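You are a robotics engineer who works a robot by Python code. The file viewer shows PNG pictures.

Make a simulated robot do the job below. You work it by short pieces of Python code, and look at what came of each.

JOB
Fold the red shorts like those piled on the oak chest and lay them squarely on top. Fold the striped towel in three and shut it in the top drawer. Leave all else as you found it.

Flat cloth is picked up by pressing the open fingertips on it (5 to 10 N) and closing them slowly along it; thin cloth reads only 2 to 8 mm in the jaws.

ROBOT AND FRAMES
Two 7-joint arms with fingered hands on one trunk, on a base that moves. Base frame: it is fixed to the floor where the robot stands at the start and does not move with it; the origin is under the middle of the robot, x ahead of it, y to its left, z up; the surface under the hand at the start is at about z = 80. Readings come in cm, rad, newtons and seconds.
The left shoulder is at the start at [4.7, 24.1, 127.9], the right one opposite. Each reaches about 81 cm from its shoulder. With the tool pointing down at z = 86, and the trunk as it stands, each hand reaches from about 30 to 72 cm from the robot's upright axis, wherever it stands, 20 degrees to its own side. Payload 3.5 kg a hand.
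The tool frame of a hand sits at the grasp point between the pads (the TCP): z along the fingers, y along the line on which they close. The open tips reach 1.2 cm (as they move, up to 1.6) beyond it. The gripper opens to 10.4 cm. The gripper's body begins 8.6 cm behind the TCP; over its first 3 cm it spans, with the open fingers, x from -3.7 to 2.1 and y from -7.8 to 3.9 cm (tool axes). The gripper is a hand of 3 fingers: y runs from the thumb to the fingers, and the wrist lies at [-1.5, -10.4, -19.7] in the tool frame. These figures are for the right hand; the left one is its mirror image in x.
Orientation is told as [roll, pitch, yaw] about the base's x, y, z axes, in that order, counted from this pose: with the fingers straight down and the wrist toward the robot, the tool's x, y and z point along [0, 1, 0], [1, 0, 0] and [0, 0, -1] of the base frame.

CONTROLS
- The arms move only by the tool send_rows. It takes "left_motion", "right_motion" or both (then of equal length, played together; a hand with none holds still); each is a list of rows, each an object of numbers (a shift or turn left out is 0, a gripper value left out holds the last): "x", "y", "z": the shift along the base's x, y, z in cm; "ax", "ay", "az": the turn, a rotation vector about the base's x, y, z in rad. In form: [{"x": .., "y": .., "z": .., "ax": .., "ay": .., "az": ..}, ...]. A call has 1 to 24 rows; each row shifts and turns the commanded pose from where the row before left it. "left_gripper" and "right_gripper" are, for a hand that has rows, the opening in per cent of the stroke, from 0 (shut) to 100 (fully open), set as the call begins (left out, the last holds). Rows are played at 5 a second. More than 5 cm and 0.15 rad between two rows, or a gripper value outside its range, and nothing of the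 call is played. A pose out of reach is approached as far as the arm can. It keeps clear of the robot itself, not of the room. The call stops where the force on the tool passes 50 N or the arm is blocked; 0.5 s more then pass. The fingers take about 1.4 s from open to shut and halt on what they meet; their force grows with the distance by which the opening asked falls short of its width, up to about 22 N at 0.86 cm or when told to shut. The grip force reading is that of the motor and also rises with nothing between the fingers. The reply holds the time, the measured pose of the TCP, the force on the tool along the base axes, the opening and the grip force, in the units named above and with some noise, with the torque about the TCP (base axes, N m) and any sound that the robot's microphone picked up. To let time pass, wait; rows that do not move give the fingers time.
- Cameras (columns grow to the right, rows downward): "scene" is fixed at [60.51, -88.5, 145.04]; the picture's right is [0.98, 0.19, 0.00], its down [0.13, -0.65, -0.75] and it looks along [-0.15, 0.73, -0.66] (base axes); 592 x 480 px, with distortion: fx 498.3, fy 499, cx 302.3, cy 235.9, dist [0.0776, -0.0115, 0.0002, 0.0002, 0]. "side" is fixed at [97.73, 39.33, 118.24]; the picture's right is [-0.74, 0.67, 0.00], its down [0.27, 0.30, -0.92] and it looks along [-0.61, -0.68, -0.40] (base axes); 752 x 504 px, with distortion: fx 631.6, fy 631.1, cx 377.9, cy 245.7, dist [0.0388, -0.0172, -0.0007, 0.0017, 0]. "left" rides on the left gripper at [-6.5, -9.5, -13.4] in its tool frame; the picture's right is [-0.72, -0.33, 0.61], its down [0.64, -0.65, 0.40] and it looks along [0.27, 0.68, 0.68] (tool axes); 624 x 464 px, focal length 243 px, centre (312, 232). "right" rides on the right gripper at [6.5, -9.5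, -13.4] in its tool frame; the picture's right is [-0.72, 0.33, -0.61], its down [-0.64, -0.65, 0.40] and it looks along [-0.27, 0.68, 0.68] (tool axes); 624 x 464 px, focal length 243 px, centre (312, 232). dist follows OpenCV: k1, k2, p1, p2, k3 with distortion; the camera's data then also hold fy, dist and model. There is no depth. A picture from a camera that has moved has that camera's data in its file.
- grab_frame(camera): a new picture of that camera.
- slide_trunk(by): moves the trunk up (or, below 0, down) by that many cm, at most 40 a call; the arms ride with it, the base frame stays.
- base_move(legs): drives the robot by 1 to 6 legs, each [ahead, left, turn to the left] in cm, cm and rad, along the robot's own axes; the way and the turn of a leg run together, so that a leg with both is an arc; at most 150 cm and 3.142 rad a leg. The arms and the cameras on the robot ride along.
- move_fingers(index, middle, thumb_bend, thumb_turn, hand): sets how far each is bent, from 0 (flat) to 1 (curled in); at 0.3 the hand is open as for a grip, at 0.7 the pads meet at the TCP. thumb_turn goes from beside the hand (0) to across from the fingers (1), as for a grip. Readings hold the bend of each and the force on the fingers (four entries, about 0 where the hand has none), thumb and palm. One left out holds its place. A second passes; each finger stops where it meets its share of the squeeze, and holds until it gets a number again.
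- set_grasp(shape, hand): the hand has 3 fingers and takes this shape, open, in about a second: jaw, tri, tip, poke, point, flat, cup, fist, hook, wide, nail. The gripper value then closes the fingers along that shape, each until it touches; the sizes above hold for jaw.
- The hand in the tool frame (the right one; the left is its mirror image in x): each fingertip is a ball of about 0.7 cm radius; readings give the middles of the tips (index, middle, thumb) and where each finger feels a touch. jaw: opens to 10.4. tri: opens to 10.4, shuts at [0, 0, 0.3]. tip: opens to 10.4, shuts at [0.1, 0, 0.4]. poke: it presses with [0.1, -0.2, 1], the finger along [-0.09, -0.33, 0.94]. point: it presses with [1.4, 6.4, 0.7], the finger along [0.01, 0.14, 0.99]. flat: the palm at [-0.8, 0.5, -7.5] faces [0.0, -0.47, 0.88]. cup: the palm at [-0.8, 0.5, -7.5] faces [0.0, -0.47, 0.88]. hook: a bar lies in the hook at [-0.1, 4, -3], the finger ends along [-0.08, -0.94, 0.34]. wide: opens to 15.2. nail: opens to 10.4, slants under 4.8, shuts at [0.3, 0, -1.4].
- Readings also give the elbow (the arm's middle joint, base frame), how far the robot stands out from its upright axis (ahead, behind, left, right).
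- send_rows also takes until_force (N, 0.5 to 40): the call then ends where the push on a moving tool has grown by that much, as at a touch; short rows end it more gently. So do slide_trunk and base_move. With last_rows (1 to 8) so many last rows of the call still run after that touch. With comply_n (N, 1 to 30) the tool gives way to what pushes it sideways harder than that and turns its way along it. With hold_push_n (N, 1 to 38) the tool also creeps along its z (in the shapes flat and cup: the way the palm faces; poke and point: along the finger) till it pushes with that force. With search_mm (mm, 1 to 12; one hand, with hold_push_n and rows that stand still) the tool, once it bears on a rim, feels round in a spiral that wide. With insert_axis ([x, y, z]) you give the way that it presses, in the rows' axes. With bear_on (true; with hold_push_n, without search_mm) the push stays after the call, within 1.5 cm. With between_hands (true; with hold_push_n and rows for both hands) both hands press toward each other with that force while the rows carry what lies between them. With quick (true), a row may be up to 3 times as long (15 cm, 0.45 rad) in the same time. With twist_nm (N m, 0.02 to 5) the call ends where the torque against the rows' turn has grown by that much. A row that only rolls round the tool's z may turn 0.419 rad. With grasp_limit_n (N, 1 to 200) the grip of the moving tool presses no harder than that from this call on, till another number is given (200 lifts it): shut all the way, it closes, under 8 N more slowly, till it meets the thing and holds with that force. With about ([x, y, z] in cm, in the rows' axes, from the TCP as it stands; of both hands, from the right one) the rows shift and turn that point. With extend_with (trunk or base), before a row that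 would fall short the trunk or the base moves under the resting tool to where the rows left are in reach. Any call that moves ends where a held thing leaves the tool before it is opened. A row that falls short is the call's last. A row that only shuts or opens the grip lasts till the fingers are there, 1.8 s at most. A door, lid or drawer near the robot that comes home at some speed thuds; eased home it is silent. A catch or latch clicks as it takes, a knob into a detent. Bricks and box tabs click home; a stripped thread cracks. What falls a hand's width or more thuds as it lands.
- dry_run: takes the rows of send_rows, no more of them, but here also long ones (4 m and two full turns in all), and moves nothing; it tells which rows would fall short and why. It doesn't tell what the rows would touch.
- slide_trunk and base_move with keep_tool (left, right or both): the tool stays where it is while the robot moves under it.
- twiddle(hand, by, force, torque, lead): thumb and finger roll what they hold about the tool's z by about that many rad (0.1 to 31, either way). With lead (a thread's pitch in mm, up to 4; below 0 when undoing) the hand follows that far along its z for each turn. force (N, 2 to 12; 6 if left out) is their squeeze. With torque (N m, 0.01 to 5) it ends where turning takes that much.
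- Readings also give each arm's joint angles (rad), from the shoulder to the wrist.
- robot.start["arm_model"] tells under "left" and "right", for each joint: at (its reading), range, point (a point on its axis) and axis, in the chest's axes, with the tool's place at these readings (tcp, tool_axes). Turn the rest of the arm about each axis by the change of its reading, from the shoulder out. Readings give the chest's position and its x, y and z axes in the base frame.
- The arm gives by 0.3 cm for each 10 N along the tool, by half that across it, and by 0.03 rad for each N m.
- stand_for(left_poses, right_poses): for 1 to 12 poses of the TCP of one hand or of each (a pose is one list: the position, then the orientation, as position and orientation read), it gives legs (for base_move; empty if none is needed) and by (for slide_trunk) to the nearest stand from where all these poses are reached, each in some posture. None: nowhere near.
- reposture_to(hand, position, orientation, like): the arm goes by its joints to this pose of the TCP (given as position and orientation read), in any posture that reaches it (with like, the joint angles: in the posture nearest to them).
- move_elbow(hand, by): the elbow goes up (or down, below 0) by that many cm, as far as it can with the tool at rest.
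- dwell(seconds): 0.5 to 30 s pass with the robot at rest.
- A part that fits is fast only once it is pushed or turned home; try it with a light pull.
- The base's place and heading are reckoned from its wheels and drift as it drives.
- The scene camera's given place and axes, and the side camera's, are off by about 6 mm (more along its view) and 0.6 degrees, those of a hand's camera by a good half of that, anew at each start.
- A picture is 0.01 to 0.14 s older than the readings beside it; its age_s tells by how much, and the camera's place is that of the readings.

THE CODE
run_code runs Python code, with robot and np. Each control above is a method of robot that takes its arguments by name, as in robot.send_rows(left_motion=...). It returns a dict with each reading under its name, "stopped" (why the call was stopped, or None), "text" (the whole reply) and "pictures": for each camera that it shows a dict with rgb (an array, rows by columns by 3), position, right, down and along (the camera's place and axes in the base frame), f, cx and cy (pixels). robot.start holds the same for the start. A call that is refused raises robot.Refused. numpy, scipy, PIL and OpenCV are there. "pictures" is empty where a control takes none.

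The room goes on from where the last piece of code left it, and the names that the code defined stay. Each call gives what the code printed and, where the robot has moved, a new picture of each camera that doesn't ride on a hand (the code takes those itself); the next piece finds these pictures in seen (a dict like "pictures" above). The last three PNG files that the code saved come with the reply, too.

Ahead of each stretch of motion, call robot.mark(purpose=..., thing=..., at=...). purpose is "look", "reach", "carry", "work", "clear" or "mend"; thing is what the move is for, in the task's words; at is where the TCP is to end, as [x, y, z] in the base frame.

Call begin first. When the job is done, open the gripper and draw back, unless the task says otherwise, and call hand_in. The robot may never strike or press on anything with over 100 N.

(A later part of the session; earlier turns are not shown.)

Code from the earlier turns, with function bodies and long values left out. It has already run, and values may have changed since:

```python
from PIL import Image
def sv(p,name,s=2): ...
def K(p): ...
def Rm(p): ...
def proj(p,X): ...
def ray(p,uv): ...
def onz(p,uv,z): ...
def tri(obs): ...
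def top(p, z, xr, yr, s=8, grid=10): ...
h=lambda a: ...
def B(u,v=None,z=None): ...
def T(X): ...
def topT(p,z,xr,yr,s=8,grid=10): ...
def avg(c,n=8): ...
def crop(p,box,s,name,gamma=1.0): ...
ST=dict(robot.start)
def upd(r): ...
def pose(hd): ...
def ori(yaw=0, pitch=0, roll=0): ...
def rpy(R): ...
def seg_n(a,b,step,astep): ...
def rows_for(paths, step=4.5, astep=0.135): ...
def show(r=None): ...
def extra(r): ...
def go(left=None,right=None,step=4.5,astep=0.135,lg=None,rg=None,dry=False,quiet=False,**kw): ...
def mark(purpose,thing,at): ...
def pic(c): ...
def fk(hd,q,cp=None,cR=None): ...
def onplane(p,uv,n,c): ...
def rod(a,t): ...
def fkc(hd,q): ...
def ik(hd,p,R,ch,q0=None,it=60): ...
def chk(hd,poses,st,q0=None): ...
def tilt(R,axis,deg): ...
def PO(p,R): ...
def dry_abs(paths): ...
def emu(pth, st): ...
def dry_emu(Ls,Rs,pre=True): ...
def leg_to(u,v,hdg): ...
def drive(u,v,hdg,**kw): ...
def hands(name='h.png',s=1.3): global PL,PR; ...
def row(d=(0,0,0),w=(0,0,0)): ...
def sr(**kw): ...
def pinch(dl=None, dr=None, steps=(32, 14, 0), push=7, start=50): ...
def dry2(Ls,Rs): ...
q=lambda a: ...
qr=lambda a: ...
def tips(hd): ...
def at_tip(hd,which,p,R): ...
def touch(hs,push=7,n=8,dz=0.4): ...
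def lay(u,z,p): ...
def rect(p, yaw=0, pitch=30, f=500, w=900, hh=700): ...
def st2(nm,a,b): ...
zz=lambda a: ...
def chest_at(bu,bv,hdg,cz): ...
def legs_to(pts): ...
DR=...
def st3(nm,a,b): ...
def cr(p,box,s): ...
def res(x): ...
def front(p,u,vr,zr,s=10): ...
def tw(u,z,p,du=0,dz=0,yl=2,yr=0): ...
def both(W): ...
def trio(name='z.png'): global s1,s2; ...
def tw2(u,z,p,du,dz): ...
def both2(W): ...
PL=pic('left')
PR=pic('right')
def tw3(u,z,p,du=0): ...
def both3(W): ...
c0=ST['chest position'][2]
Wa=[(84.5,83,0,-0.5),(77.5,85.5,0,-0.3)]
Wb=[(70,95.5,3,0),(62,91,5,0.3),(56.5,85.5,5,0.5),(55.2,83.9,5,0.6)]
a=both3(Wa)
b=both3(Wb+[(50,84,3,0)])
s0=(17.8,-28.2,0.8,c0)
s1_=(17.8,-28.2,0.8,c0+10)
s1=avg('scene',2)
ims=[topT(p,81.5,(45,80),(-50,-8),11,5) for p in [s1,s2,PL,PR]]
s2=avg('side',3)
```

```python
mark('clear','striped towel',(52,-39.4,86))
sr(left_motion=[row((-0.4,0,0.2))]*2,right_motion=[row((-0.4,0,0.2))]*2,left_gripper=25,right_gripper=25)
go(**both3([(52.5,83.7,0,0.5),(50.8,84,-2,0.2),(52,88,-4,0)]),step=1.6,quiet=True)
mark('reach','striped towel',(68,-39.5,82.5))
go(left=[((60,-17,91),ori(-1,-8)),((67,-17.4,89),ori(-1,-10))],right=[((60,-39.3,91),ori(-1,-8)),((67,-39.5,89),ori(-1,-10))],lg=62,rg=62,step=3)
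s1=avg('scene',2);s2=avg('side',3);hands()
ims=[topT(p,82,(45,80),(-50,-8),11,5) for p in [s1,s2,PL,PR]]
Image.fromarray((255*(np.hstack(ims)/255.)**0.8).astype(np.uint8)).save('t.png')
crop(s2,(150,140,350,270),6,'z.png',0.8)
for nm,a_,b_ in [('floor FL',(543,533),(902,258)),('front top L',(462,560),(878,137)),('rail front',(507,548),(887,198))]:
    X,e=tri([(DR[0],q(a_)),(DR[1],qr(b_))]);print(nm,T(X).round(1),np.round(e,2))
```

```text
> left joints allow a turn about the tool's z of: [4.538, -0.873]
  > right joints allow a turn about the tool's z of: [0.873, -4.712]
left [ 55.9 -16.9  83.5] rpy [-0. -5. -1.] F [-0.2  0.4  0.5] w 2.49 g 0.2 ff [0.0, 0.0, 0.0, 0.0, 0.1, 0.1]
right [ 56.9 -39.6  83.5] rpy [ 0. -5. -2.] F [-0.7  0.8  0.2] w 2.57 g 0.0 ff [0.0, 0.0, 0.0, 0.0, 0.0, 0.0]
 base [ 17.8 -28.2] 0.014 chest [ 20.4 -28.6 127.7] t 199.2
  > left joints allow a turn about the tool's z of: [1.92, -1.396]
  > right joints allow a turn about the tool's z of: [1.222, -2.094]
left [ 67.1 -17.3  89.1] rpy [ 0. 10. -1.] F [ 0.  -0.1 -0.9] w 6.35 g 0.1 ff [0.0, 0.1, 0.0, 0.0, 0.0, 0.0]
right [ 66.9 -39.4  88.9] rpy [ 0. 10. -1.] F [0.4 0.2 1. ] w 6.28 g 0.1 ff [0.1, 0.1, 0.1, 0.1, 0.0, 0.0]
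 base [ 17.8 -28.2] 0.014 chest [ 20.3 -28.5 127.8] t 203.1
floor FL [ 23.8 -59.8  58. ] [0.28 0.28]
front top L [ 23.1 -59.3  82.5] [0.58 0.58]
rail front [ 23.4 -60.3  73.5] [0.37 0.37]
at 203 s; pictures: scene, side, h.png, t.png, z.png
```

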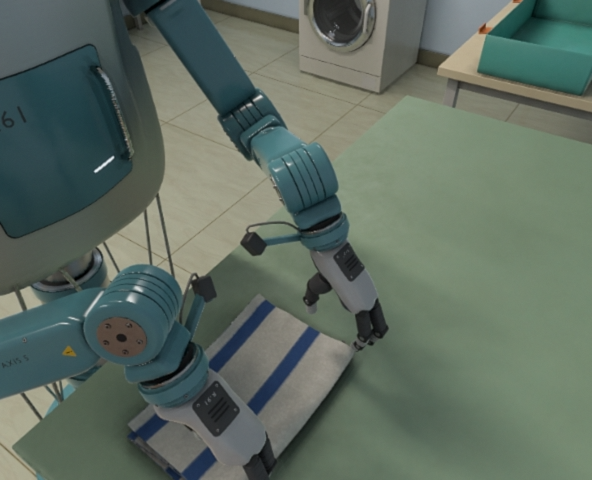

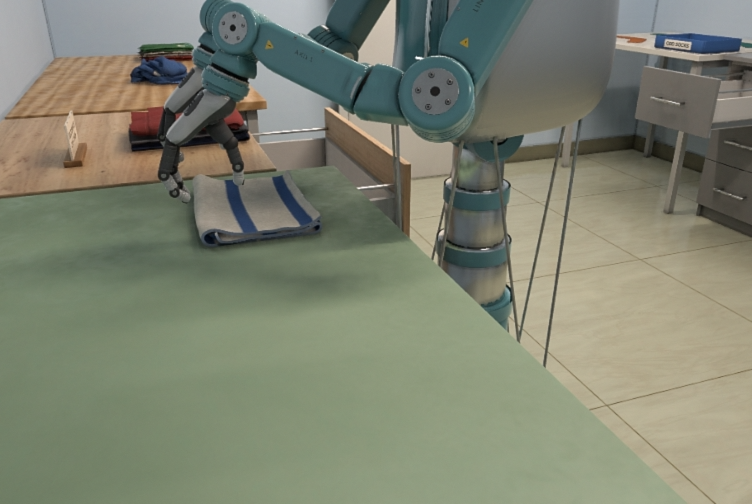

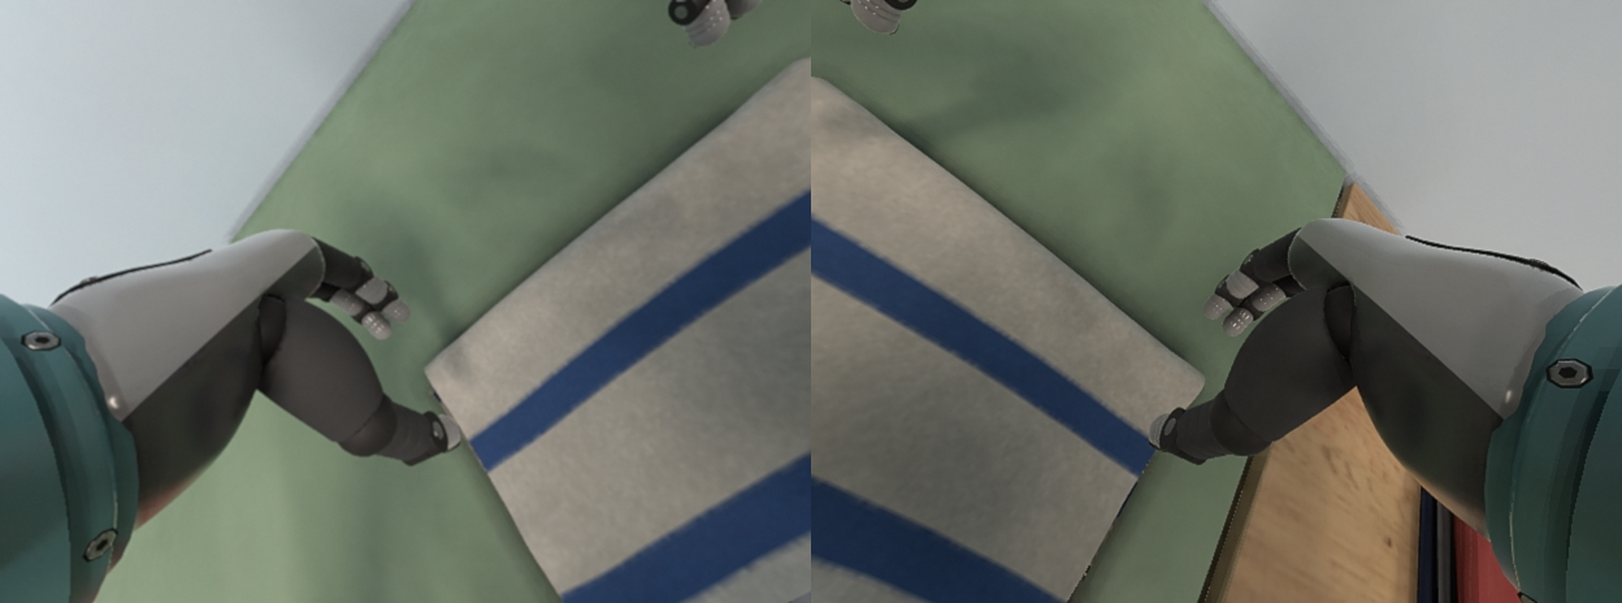

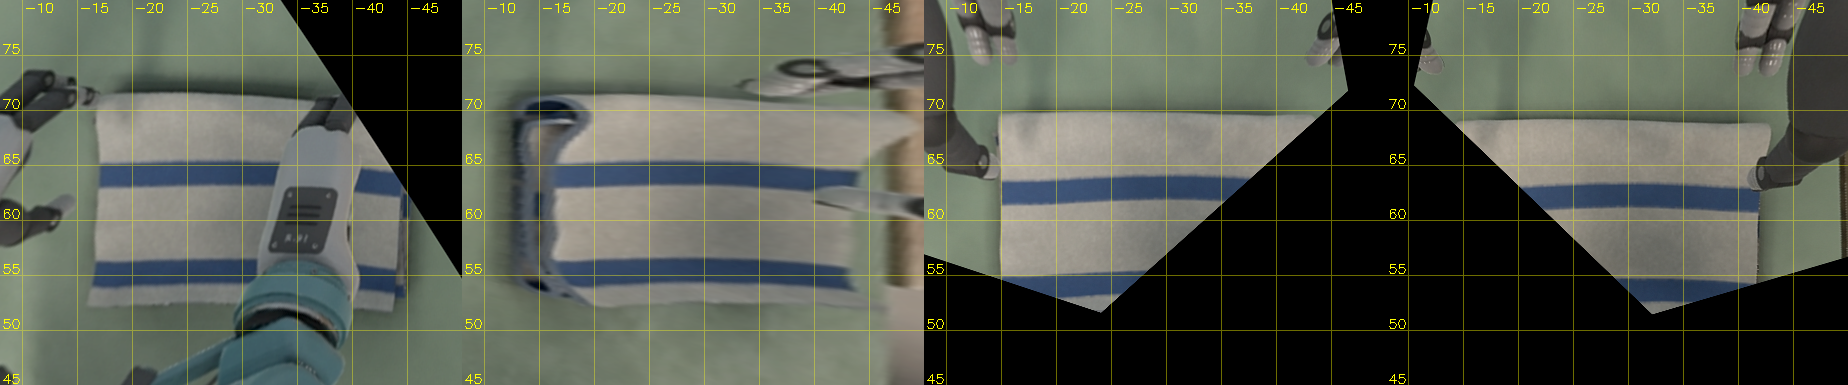

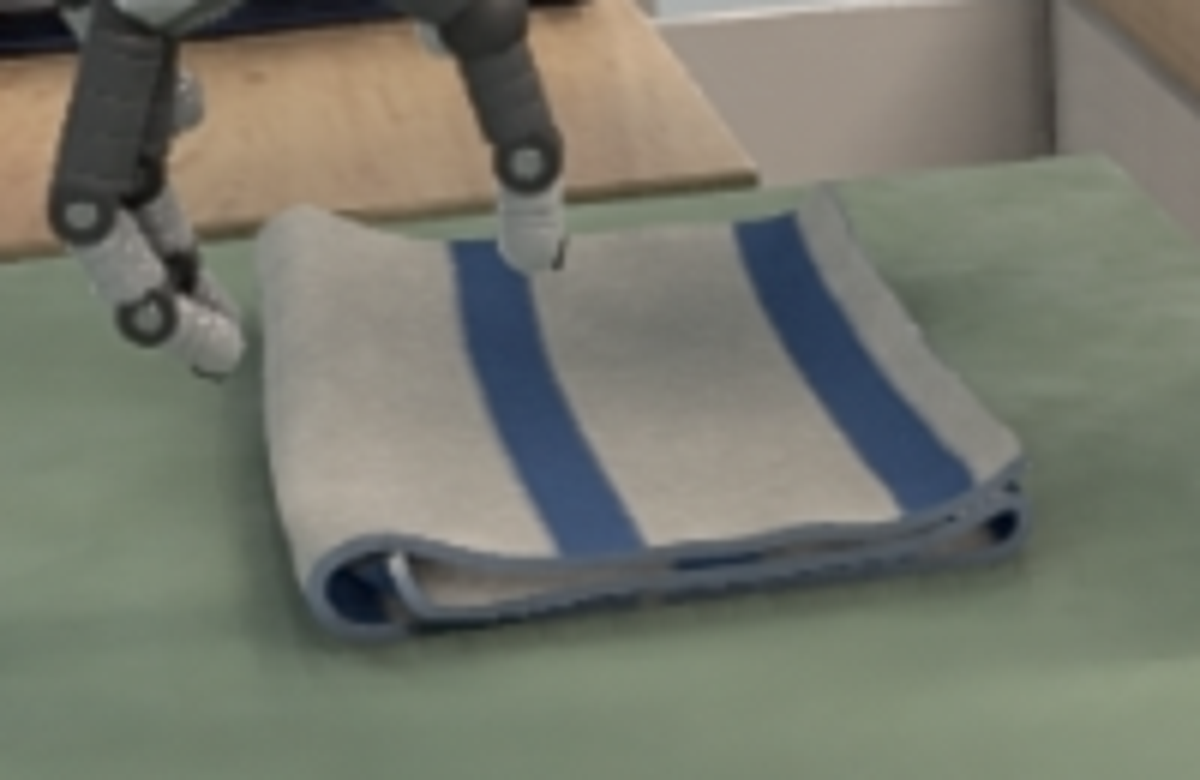

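```python
go(left=[((67.2,-17.7,83.6),ori(-1,-10))],right=[((66.7,-39.2,83.6),ori(-1,-10))],step=2.5,quiet=True)
touch(('left','right'),6)
print(tips('left').round(1),tips('right').round(1))
s2=avg('side',2);crop(s2,(150,140,350,270),5,'z0.png',0.8)
pinch((0,0,0),(0,0,0),steps=(46,30,0),push=6,start=62)
hands()
s2=avg('side',2);crop(s2,(150,140,350,270),6,'z.png',0.8)
```

```text
left [ 67.1 -17.7  81.9] rpy [-0.  9. -1.] F [0.1 1.1 6. ] w 6.35 g 0.1 ff [3.6, 1.8, 0.0, 0.0, 0.0, 0.0]
right [ 66.8 -39.4  81.8] rpy [ 0.  9. -1.] F [ 1.  -1.6  5.3] w 6.39 g 0.1 ff [4.8, 0.9, 0.0, 0.0, 0.0, 0.1]
 base [ 17.8 -28.2] 0.014 chest [ 20.3 -28.5 127.7] t 207.0
[[ 70.9 -18.3  80.8]
 [ 71.  -16.7  80.9]
 [ 63.1 -17.6  82.2]] [[ 70.5 -38.8  80.8]
 [ 70.6 -40.5  80.9]
 [ 62.8 -39.3  82.3]]
left [ 67.2 -17.8  81.7] rpy [-0. 10. -1.] F [ 1.8 -0.1  5.8] w 1.41 g 0.0 ff [0.0, 0.0, 0.1, 0.0, 0.0, 0.0]
right [ 66.8 -39.2  81.5] rpy [ 0. 10. -1.] F [2.  0.5 5.9] w 0.95 g 0.0 ff [0.0, 0.1, 0.0, 0.0, 0.0, 0.1]
 base [ 17.8 -28.2] 0.014 chest [ 20.3 -28.5 127.7] t 211.6
at 213 s; pictures: scene, side, z0.png, h.png, z.png
```

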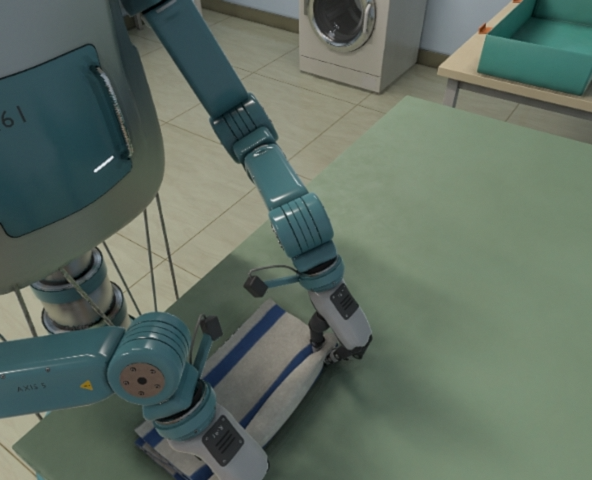

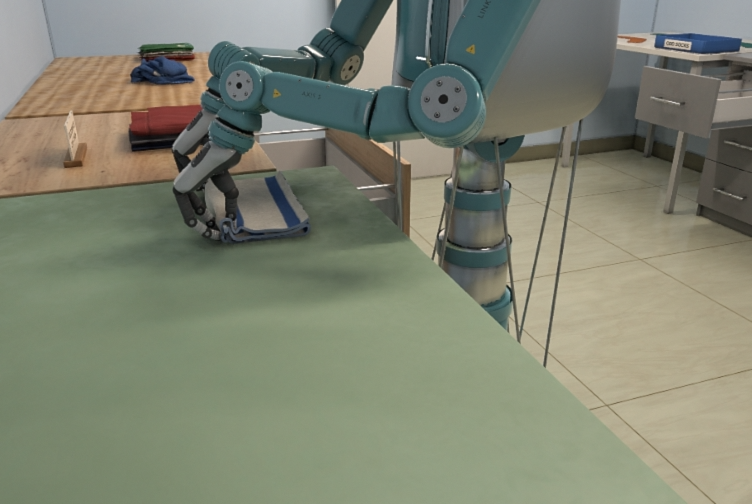

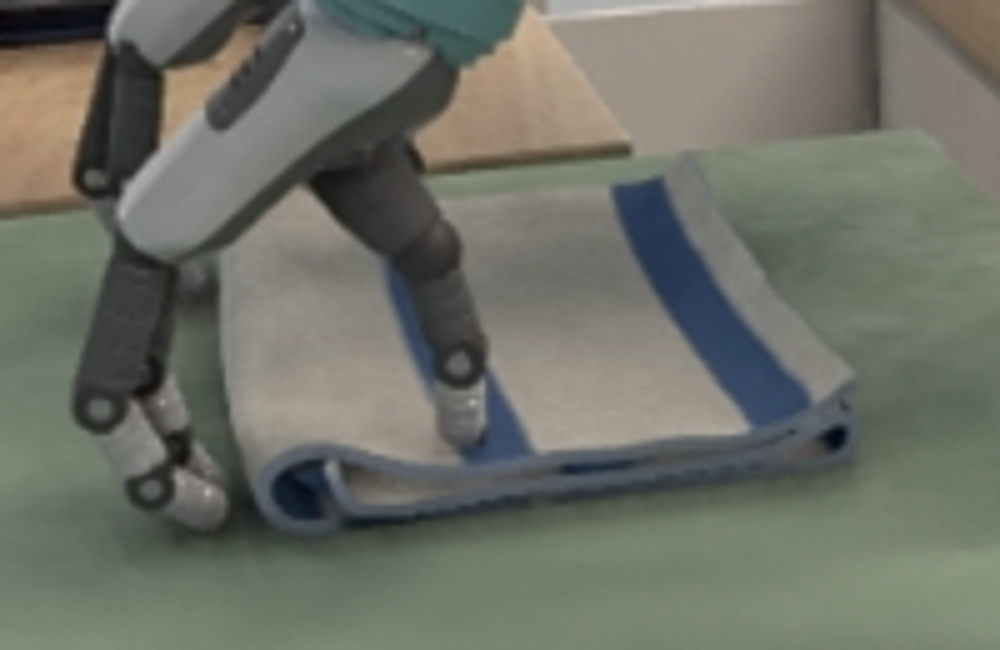

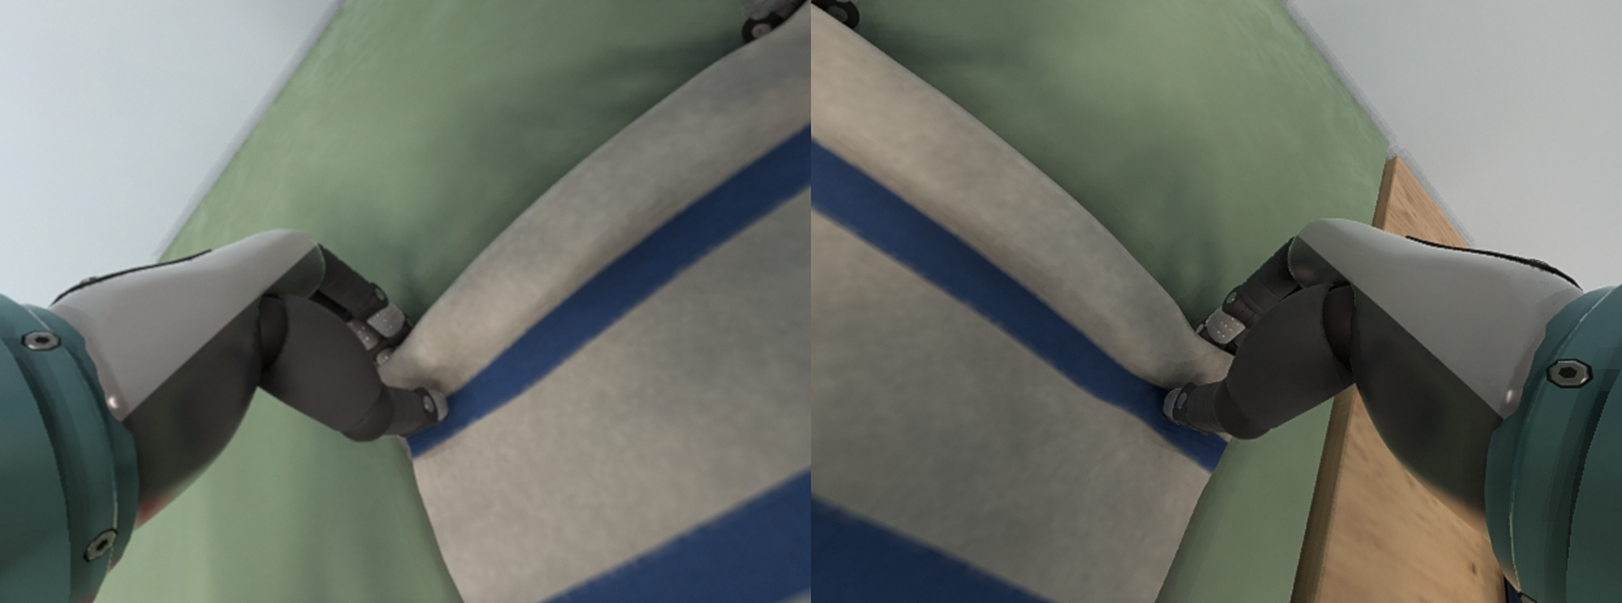

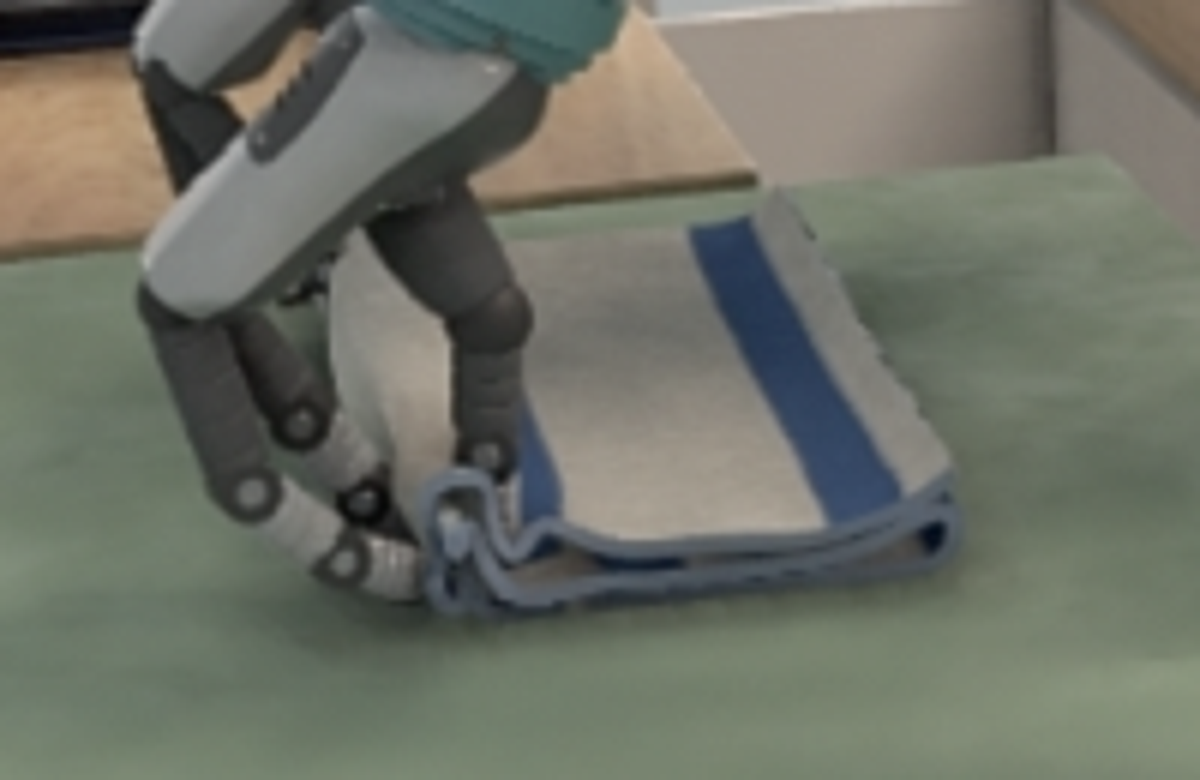

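```python
print(ST['text'])
```

```text
clock: 211.6
left_position: [55.35, -42.03, 81.69]
left_orientation: [-0.002, 0.171, -0.41]
left_wrist_force: [1.6, -0.8, 5.8]
left_mean force: [0.45, -0.21, 6.11]
left_moment: [0.01, 0.14, -0.02]
left_width: 1.41
left_grip_force: 0.0
left_shape: jaw
left_bend: [0.66, 0.68, 0.58, 1.0]
left_finger forces: [0.0, 0.0, 0.1, 0.0, 0.0, 0.0]
left_fingertips: [[-0.61, 1.08, 0.57], [1.12, 0.92, 0.43], [-0.02, -2.48, 0.27]]
left_joint angles: [0.536, 0.188, -0.696, 1.461, 0.154, -1.318, 0.641]
left_elbow: [34.29, -14.43, 101.72]
right_position: [46.9, -61.62, 81.51]
right_orientation: [0.003, 0.173, -0.404]
right_wrist_force: [2.0, -0.3, 5.9]
right_mean force: [0.33, 0.35, 6.05]
right_moment: [0.04, 0.05, 0.01]
right_width: 0.95
right_grip_force: 0.0
right_shape: jaw
right_bend: [0.67, 0.68, 0.6, 1.0]
right_finger forces: [0.0, 0.1, 0.0, 0.0, 0.0, 0.1]
right_fingertips: [[0.62, 0.8, 0.43], [-1.08, 0.97, 0.47], [0.03, -2.35, 0.47]]
right_joint angles: [0.513, 0.229, -0.698, 1.511, 0.147, -1.346, 0.71]
right_elbow: [12.92, -67.28, 101.5]
left joints allow a turn about the tool's z of: [1.571, -1.396]
right joints allow a turn about the tool's z of: [1.571, -1.745]
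trunk travel left (down, up): [-37.1, 38.3]
robot x, y, heading: [5.72, -32.81, -0.376]
stands out: [55.4, 24.0, 35.1, 36.3]
chest position: [7.94, -34.08, 127.66]
chest axes: [[0.928, -0.3644, -0.0773], [0.3655, 0.9308, 0.0], [0.072, -0.0283, 0.997]]
at 213 s; pictures: none, as the robot has not moved
```

```python
sr(left_motion=[row((0,0,0.15))]*2+[row()]*2,right_motion=[row((0,0,0.15))]*2+[row()]*2,left_gripper=0,right_gripper=0)
print(ST['left_fingertips'],ST['right_fingertips'])
hands()
s2=avg('side',2);crop(s2,(150,140,350,270),6,'z.png',0.8)
```

```text
> left_mean force: [-0.08, 1.23, 5.15]
  > right_mean force: [0.57, 1.64, 3.09]
  > left joints allow a turn about the tool's z of: [1.571, -1.396]
  > right joints allow a turn about the tool's z of: [1.571, -1.745]
left [ 67.  -17.8  81.8] rpy [-0. 10. -1.] F [-0.7  1.3  5.3] w 0.0 g 21.4 ff [0.0, 0.1, 0.0, 0.0, 0.1, 0.1]
right [ 66.6 -39.   81.8] rpy [ 0. 10. -1.] F [-0.8  1.3  3.2] w 0.0 g 22.2 ff [0.0, 0.0, 0.0, 0.0, 0.1, 0.0]
 base [ 17.8 -28.2] 0.014 chest [ 20.3 -28.5 127.7] t 213.8
[[-0.56, -0.26, 0.33], [1.31, -0.04, 0.38], [-0.33, -2.31, 0.36]] [[0.66, 0.12, 0.27], [-1.16, 0.21, 0.3], [-0.11, -2.26, 0.42]]
at 214 s; pictures: scene, side, h.png, z.png
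```

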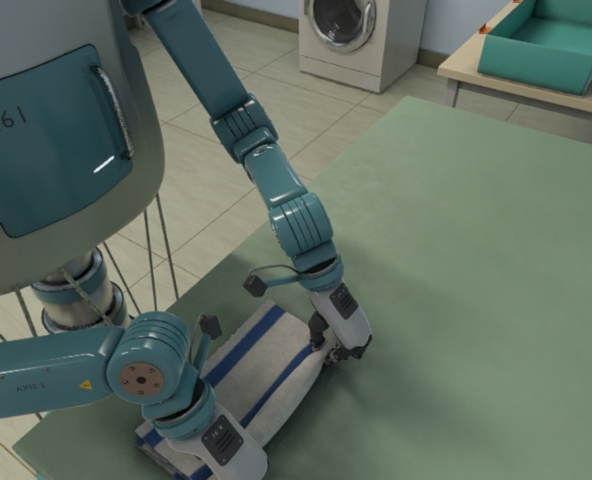

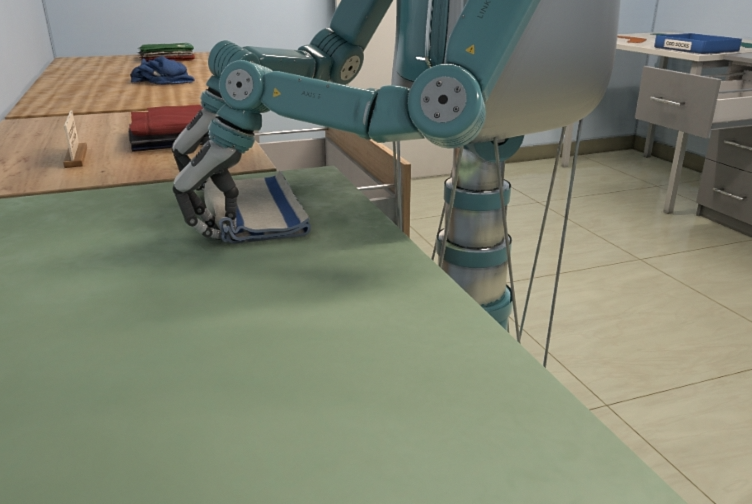

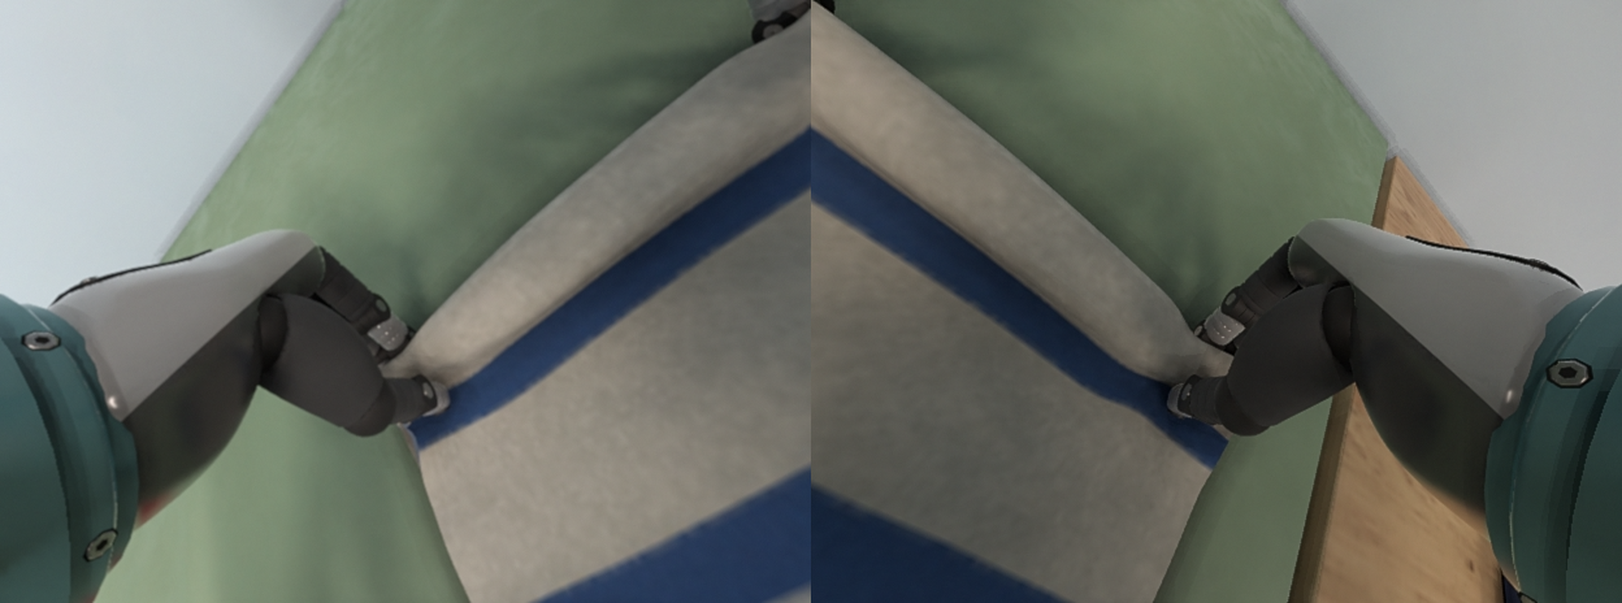

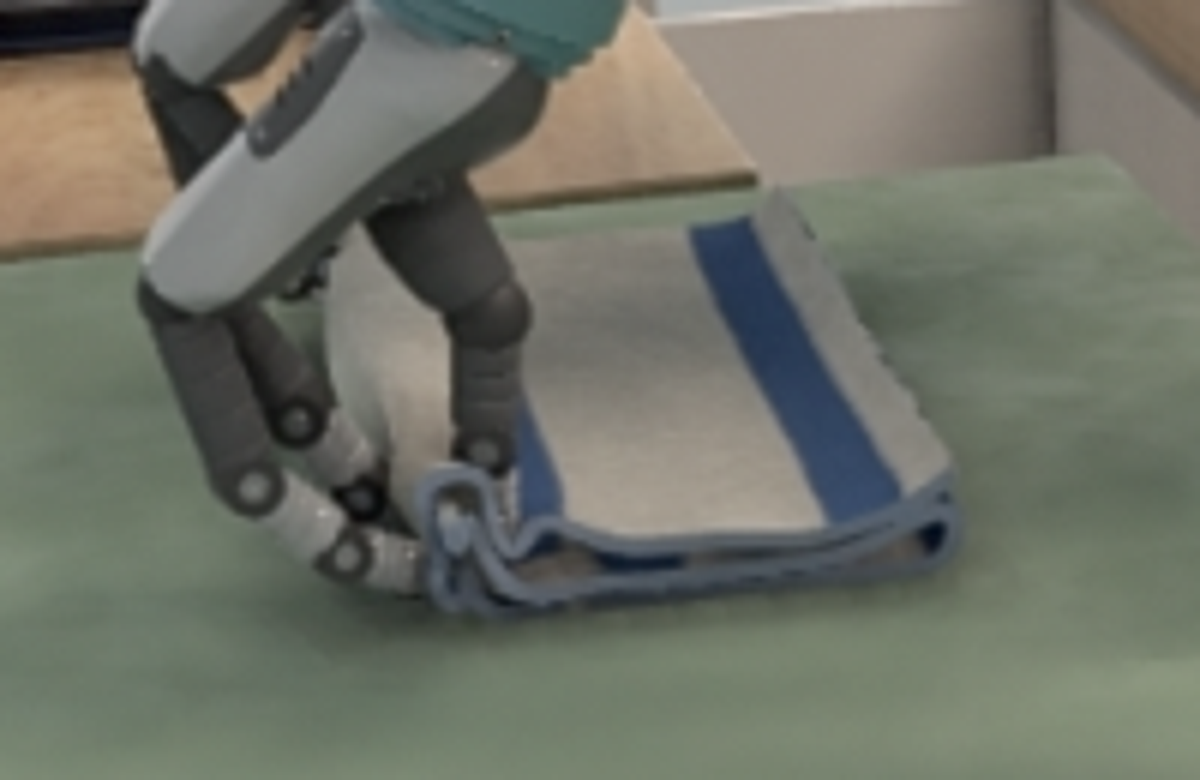

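```python
import inspect
print(pose('left'), pose('right'))
print({k:ST[k] for k in ST if k not in ('text','pictures')})
```

```text
(array([ 55.19, -41.91,  81.82]), array([[ 0.39860933,  0.9037447 , -0.15606448],
       [ 0.91712082, -0.39279565,  0.06783049],
       [ 0.        , -0.17016785, -0.98541509]])) (array([ 46.77, -61.4 ,  81.75]), array([[ 0.39449434,  0.90522409, -0.15793529],
       [ 0.91889362, -0.38806914,  0.07097083],
       [ 0.0029547 , -0.17312332, -0.98489572]]))
{'stopped': None, 'clock': 213.8, 'left_position': [55.19, -41.91, 81.82], 'left_orientation': [0.0, 0.171, -0.41], 'left_wrist_force': [-0.1, 1.5, 5.3], 'left_moment': [0.01, 0.09, -0.03], 'left_width': 0.0, 'left_grip_force': 21.4, 'left_shape': 'jaw', 'left_bend': [0.71, 0.72, 0.6, 1.0], 'left_finger forces': [0.0, 0.1, 0.0, 0.0, 0.1, 0.1], 'left_fingertips': [[-0.56, -0.26, 0.33], [1.31, -0.04, 0.38], [-0.33, -2.31, 0.36]], 'left_joint angles': [0.536, 0.19, -0.695, 1.471, 0.154, -1.326, 0.639], 'left_elbow': [34.1, -14.07, 101.6], 'right_position': [46.77, -61.4, 81.75], 'right_orientation': [0.003, 0.174, -0.405], 'right_wrist_force': [-0.3, 1.5, 3.2], 'right_moment': [0.02, 0.04, -0.03], 'right_width': 0.0, 'right_grip_force': 22.2, 'right_shape': 'jaw', 'right_bend': [0.71, 0.71, 0.62, 1.0], 'right_finger forces': [0.0, 0.0, 0.0, 0.0, 0.1, 0.0], 'right_fingertips': [[0.66, 0.12, 0.27], [-1.16, 0.21, 0.3], [-0.11, -2.26, 0.42]], 'right_joint angles': [0.513, 0.23, -0.698, 1.522, 0.147, -1.354, 0.712], 'right_elbow': [12.77, -67.38, 101.26], 'trunk travel left (down, up)': [-37.1, 38.3], 'robot x, y, heading': [5.71, -32.81, -0.376], 'stands out': [55.4, 24.0, 35.2, 36.3], 'chest position': [7.93, -34.05, 127.66], 'chest axes': [[0.928, -0.3644, -0.0772], [0.3655, 0.9308, -0.0002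], [0.0719, -0.028, 0.997]], 'arm_model': {'left': {'at': [0.63286, 0.05445, -0.50999, 2.10487, 0.00454, -2.00102, 0.51452], 'range': [[-1.15192, 2.96706], [-0.40143, 2.56563], [-2.56563, 2.56563], [0.03491, 2.51327], [-2.86234, 2.86234], [-2.00713, 2.00713], [-3.00197, 3.00197]], 'point': [[2.0, 17.35, 0.0], [2.0, 24.05, 0.0], [7.34, 24.54, -7.28], [21.88, 24.29, -22.86], [27.23, 19.73, -16.68], [33.26, 11.26, -0.86], [36.89, 11.26, -4.99]], 'axis': [[0.0, -1.0, 0.0], [0.8063, 0.0, 0.5914], [-0.5906, -0.0544, 0.8052], [-0.3655, -0.8715, -0.327], [-0.3186, 0.4473, -0.8357], [-0.3694, -0.8705, -0.3251], [-0.6605, -0.0001, 0.7508]], 'slides': [False, False, False, False, False, False, False], 'tcp': [45.17, 9.75, -19.74], 'tool_axes': [[-0.0001, 1.0, 0.0], [0.9971, 0.0001, 0.0756], [0.0756, 0.0, -0.9971]]}, 'right': {'at': [0.26808, 0.33301, -0.07103, 2.50996, 0.29287, -1.9998, 0.33982], 'range': [[-1.15192, 2.96706], [-0.40143, 2.56563], [-2.56563, 2.56563], [0.03491, 2.51327], [-2.86234, 2.86234], [-2.00713, 2.00713], [-3.00197, 3.00197]], 'point': [[2.0, -17.35, 0.0], [2.0, -24.05, 0.0], [4.27, -27.01, -8.25], [12.33, -33.72, -26.79], [18.29, -31.42, -19.95], [25.29, -25.67, -3.32], [28.92, -25.67, -7.45]], 'axis': [[0.0, -1.0, 0.0], [-0.9643, 0.0, -0.2649], [0.2504, -0.3269, -0.9113], [-0.018, -0.9427, 0.3333], [0.3694, 0.3035, 0.8783], [0.251, -0.9426, 0.2201], [0.66, 0.0004, -0.7513]], 'slides': [False, False, False, False, False, False, False], 'tcp': [37.18, -24.16, -22.21], 'tool_axes': [[-0.0006, 1.0, 0.0], [0.9972, 0.0006, 0.0749], [0.0749, 0.0, -0.9972]]}}, "right joints allow a turn about the tool's z of": [1.571, -1.745], "left joints allow a turn about the tool's z of": [1.571, -1.396], 'stopped in row 6 (left hand)': "the force on the tool changed by as much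 as was asked; the commanded pose now lies on the row's line, as far along as the tool got", 'left_mean force': [-0.08, 1.23, 5.15], 'right_mean force': [0.57, 1.64, 3.09], 'stopped in row 7 (left hand)': "the force on the tool changed by as much as was asked; the commanded pose now lies on the row's line, as far along as the tool got", 'right_touch': [[1.03, 2.29, 1.24], None, None], 'stopped in row 5 (left hand)': "the force on the tool changed by as much as was asked; the commanded pose now lies on the row's line, as far along as the tool got", 'left_touch': [[-1.01, 2.28, 1.21], None, None]}
at 214 s; pictures: none, as the robot has not moved
```

```python
S=pic('scene');D=pic('side');sv(S,'s.png',2);sv(D,'d.png',1.6);hands('h.png')
```

```text
at 214 s; pictures: s.png, d.png, h.png
```

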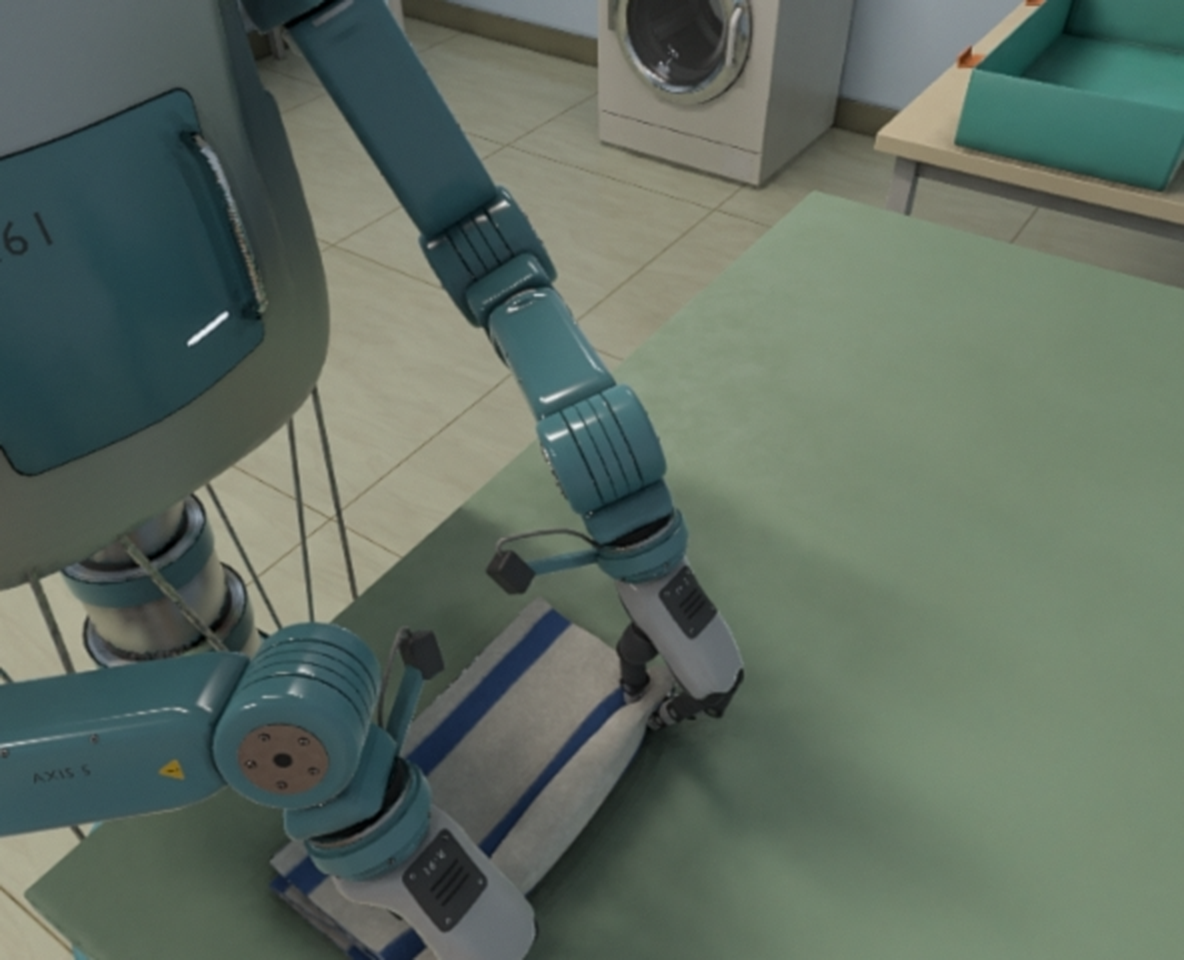

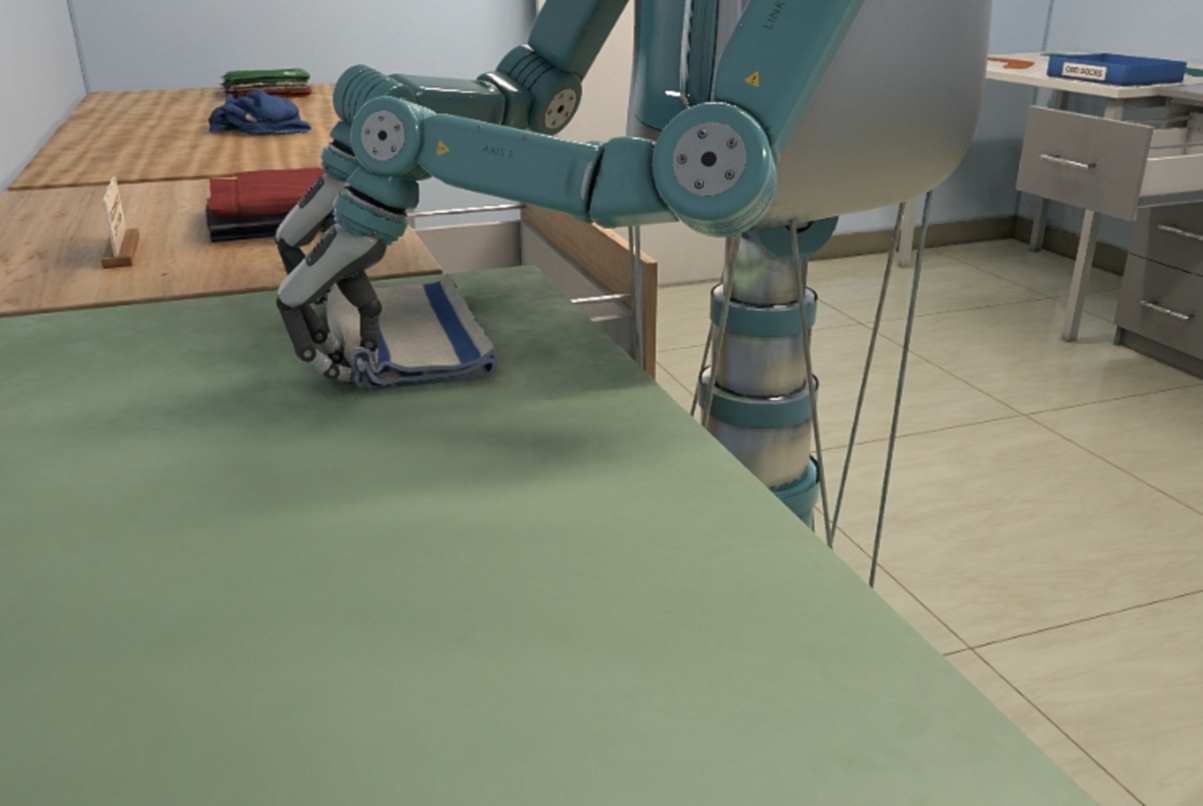

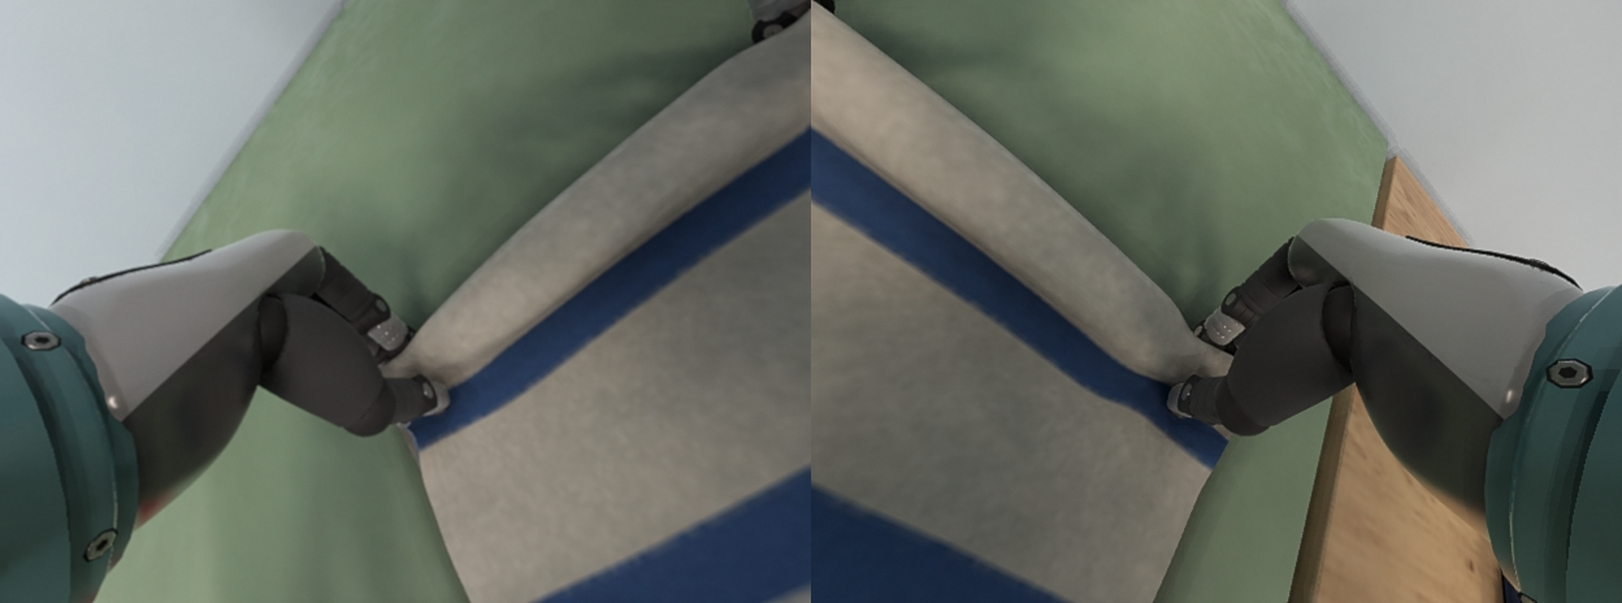

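```python
A=avg('side',6);crop(A,(160,160,330,260),8,'z.png',0.7)
```

```text
at 214 s; pictures: z.png
```

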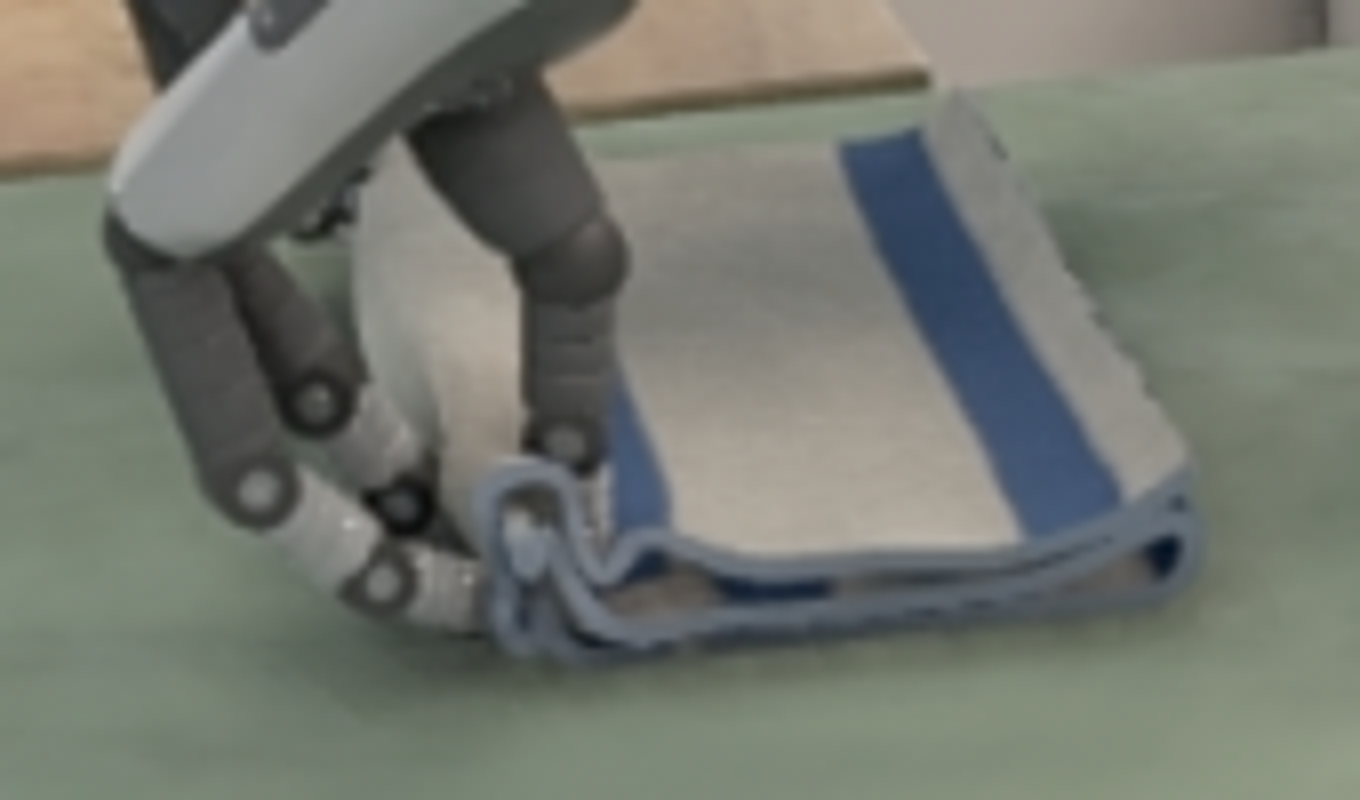

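```python
Rc=ori(0,-12)
Lp=[((66,-17.8,85),None),((61.5,-17.8,94),Rc)];Rp=[((65.7,-39.0,85),None),((61.5,-39.0,94),Rc)]
r=go(left=Lp+[((58,-17.8,103),Rc)],right=Rp+[((58,-39,103),Rc)],step=2.5,dry=True)
if 'every row' in r['text']:
    mark('carry','striped towel',(61.5,-28.4,94))
    go(left=Lp,right=Rp,step=2.0)
    A=avg('side',4);crop(A,(130,90,400,280),5,'z.png',0.7);hands('h.png')
```

```text
11 rows; every row is in reach
left fingertips at the last pose, as now bent (base frame): [[46.5, -38.9, 102.5], [47.3, -37.2, 102.3], [44.7, -37.9, 102.8]]
right fingertips at the last pose, as now bent (base frame): [[39.0, -57.7, 102.5], [38.4, -59.5, 102.4], [36.6, -57.6, 102.9]]
  > left joints allow a turn about the tool's z of: [2.967, -0.349]
  > right joints allow a turn about the tool's z of: [0.349, -3.665]
left [ 61.5 -17.7  93.8] rpy [-0. 12. -0.] F [-0.1 -0.7 -0.9] w 0.0 g 21.7 ff [0.1, 0.0, 0.1, 0.1, 0.1, 0.0]
right [ 61.4 -39.3  93.9] rpy [-0. 12. -0.] F [-0.4  1.5 -0.6] w 0.0 g 21.9 ff [0.0, 0.0, 0.0, 0.1, 0.1, 0.1]
 base [ 17.8 -28.2] 0.014 chest [ 20.4 -28.4 127.6] t 215.9
at 217 s; pictures: scene, side, z.png, h.png
```

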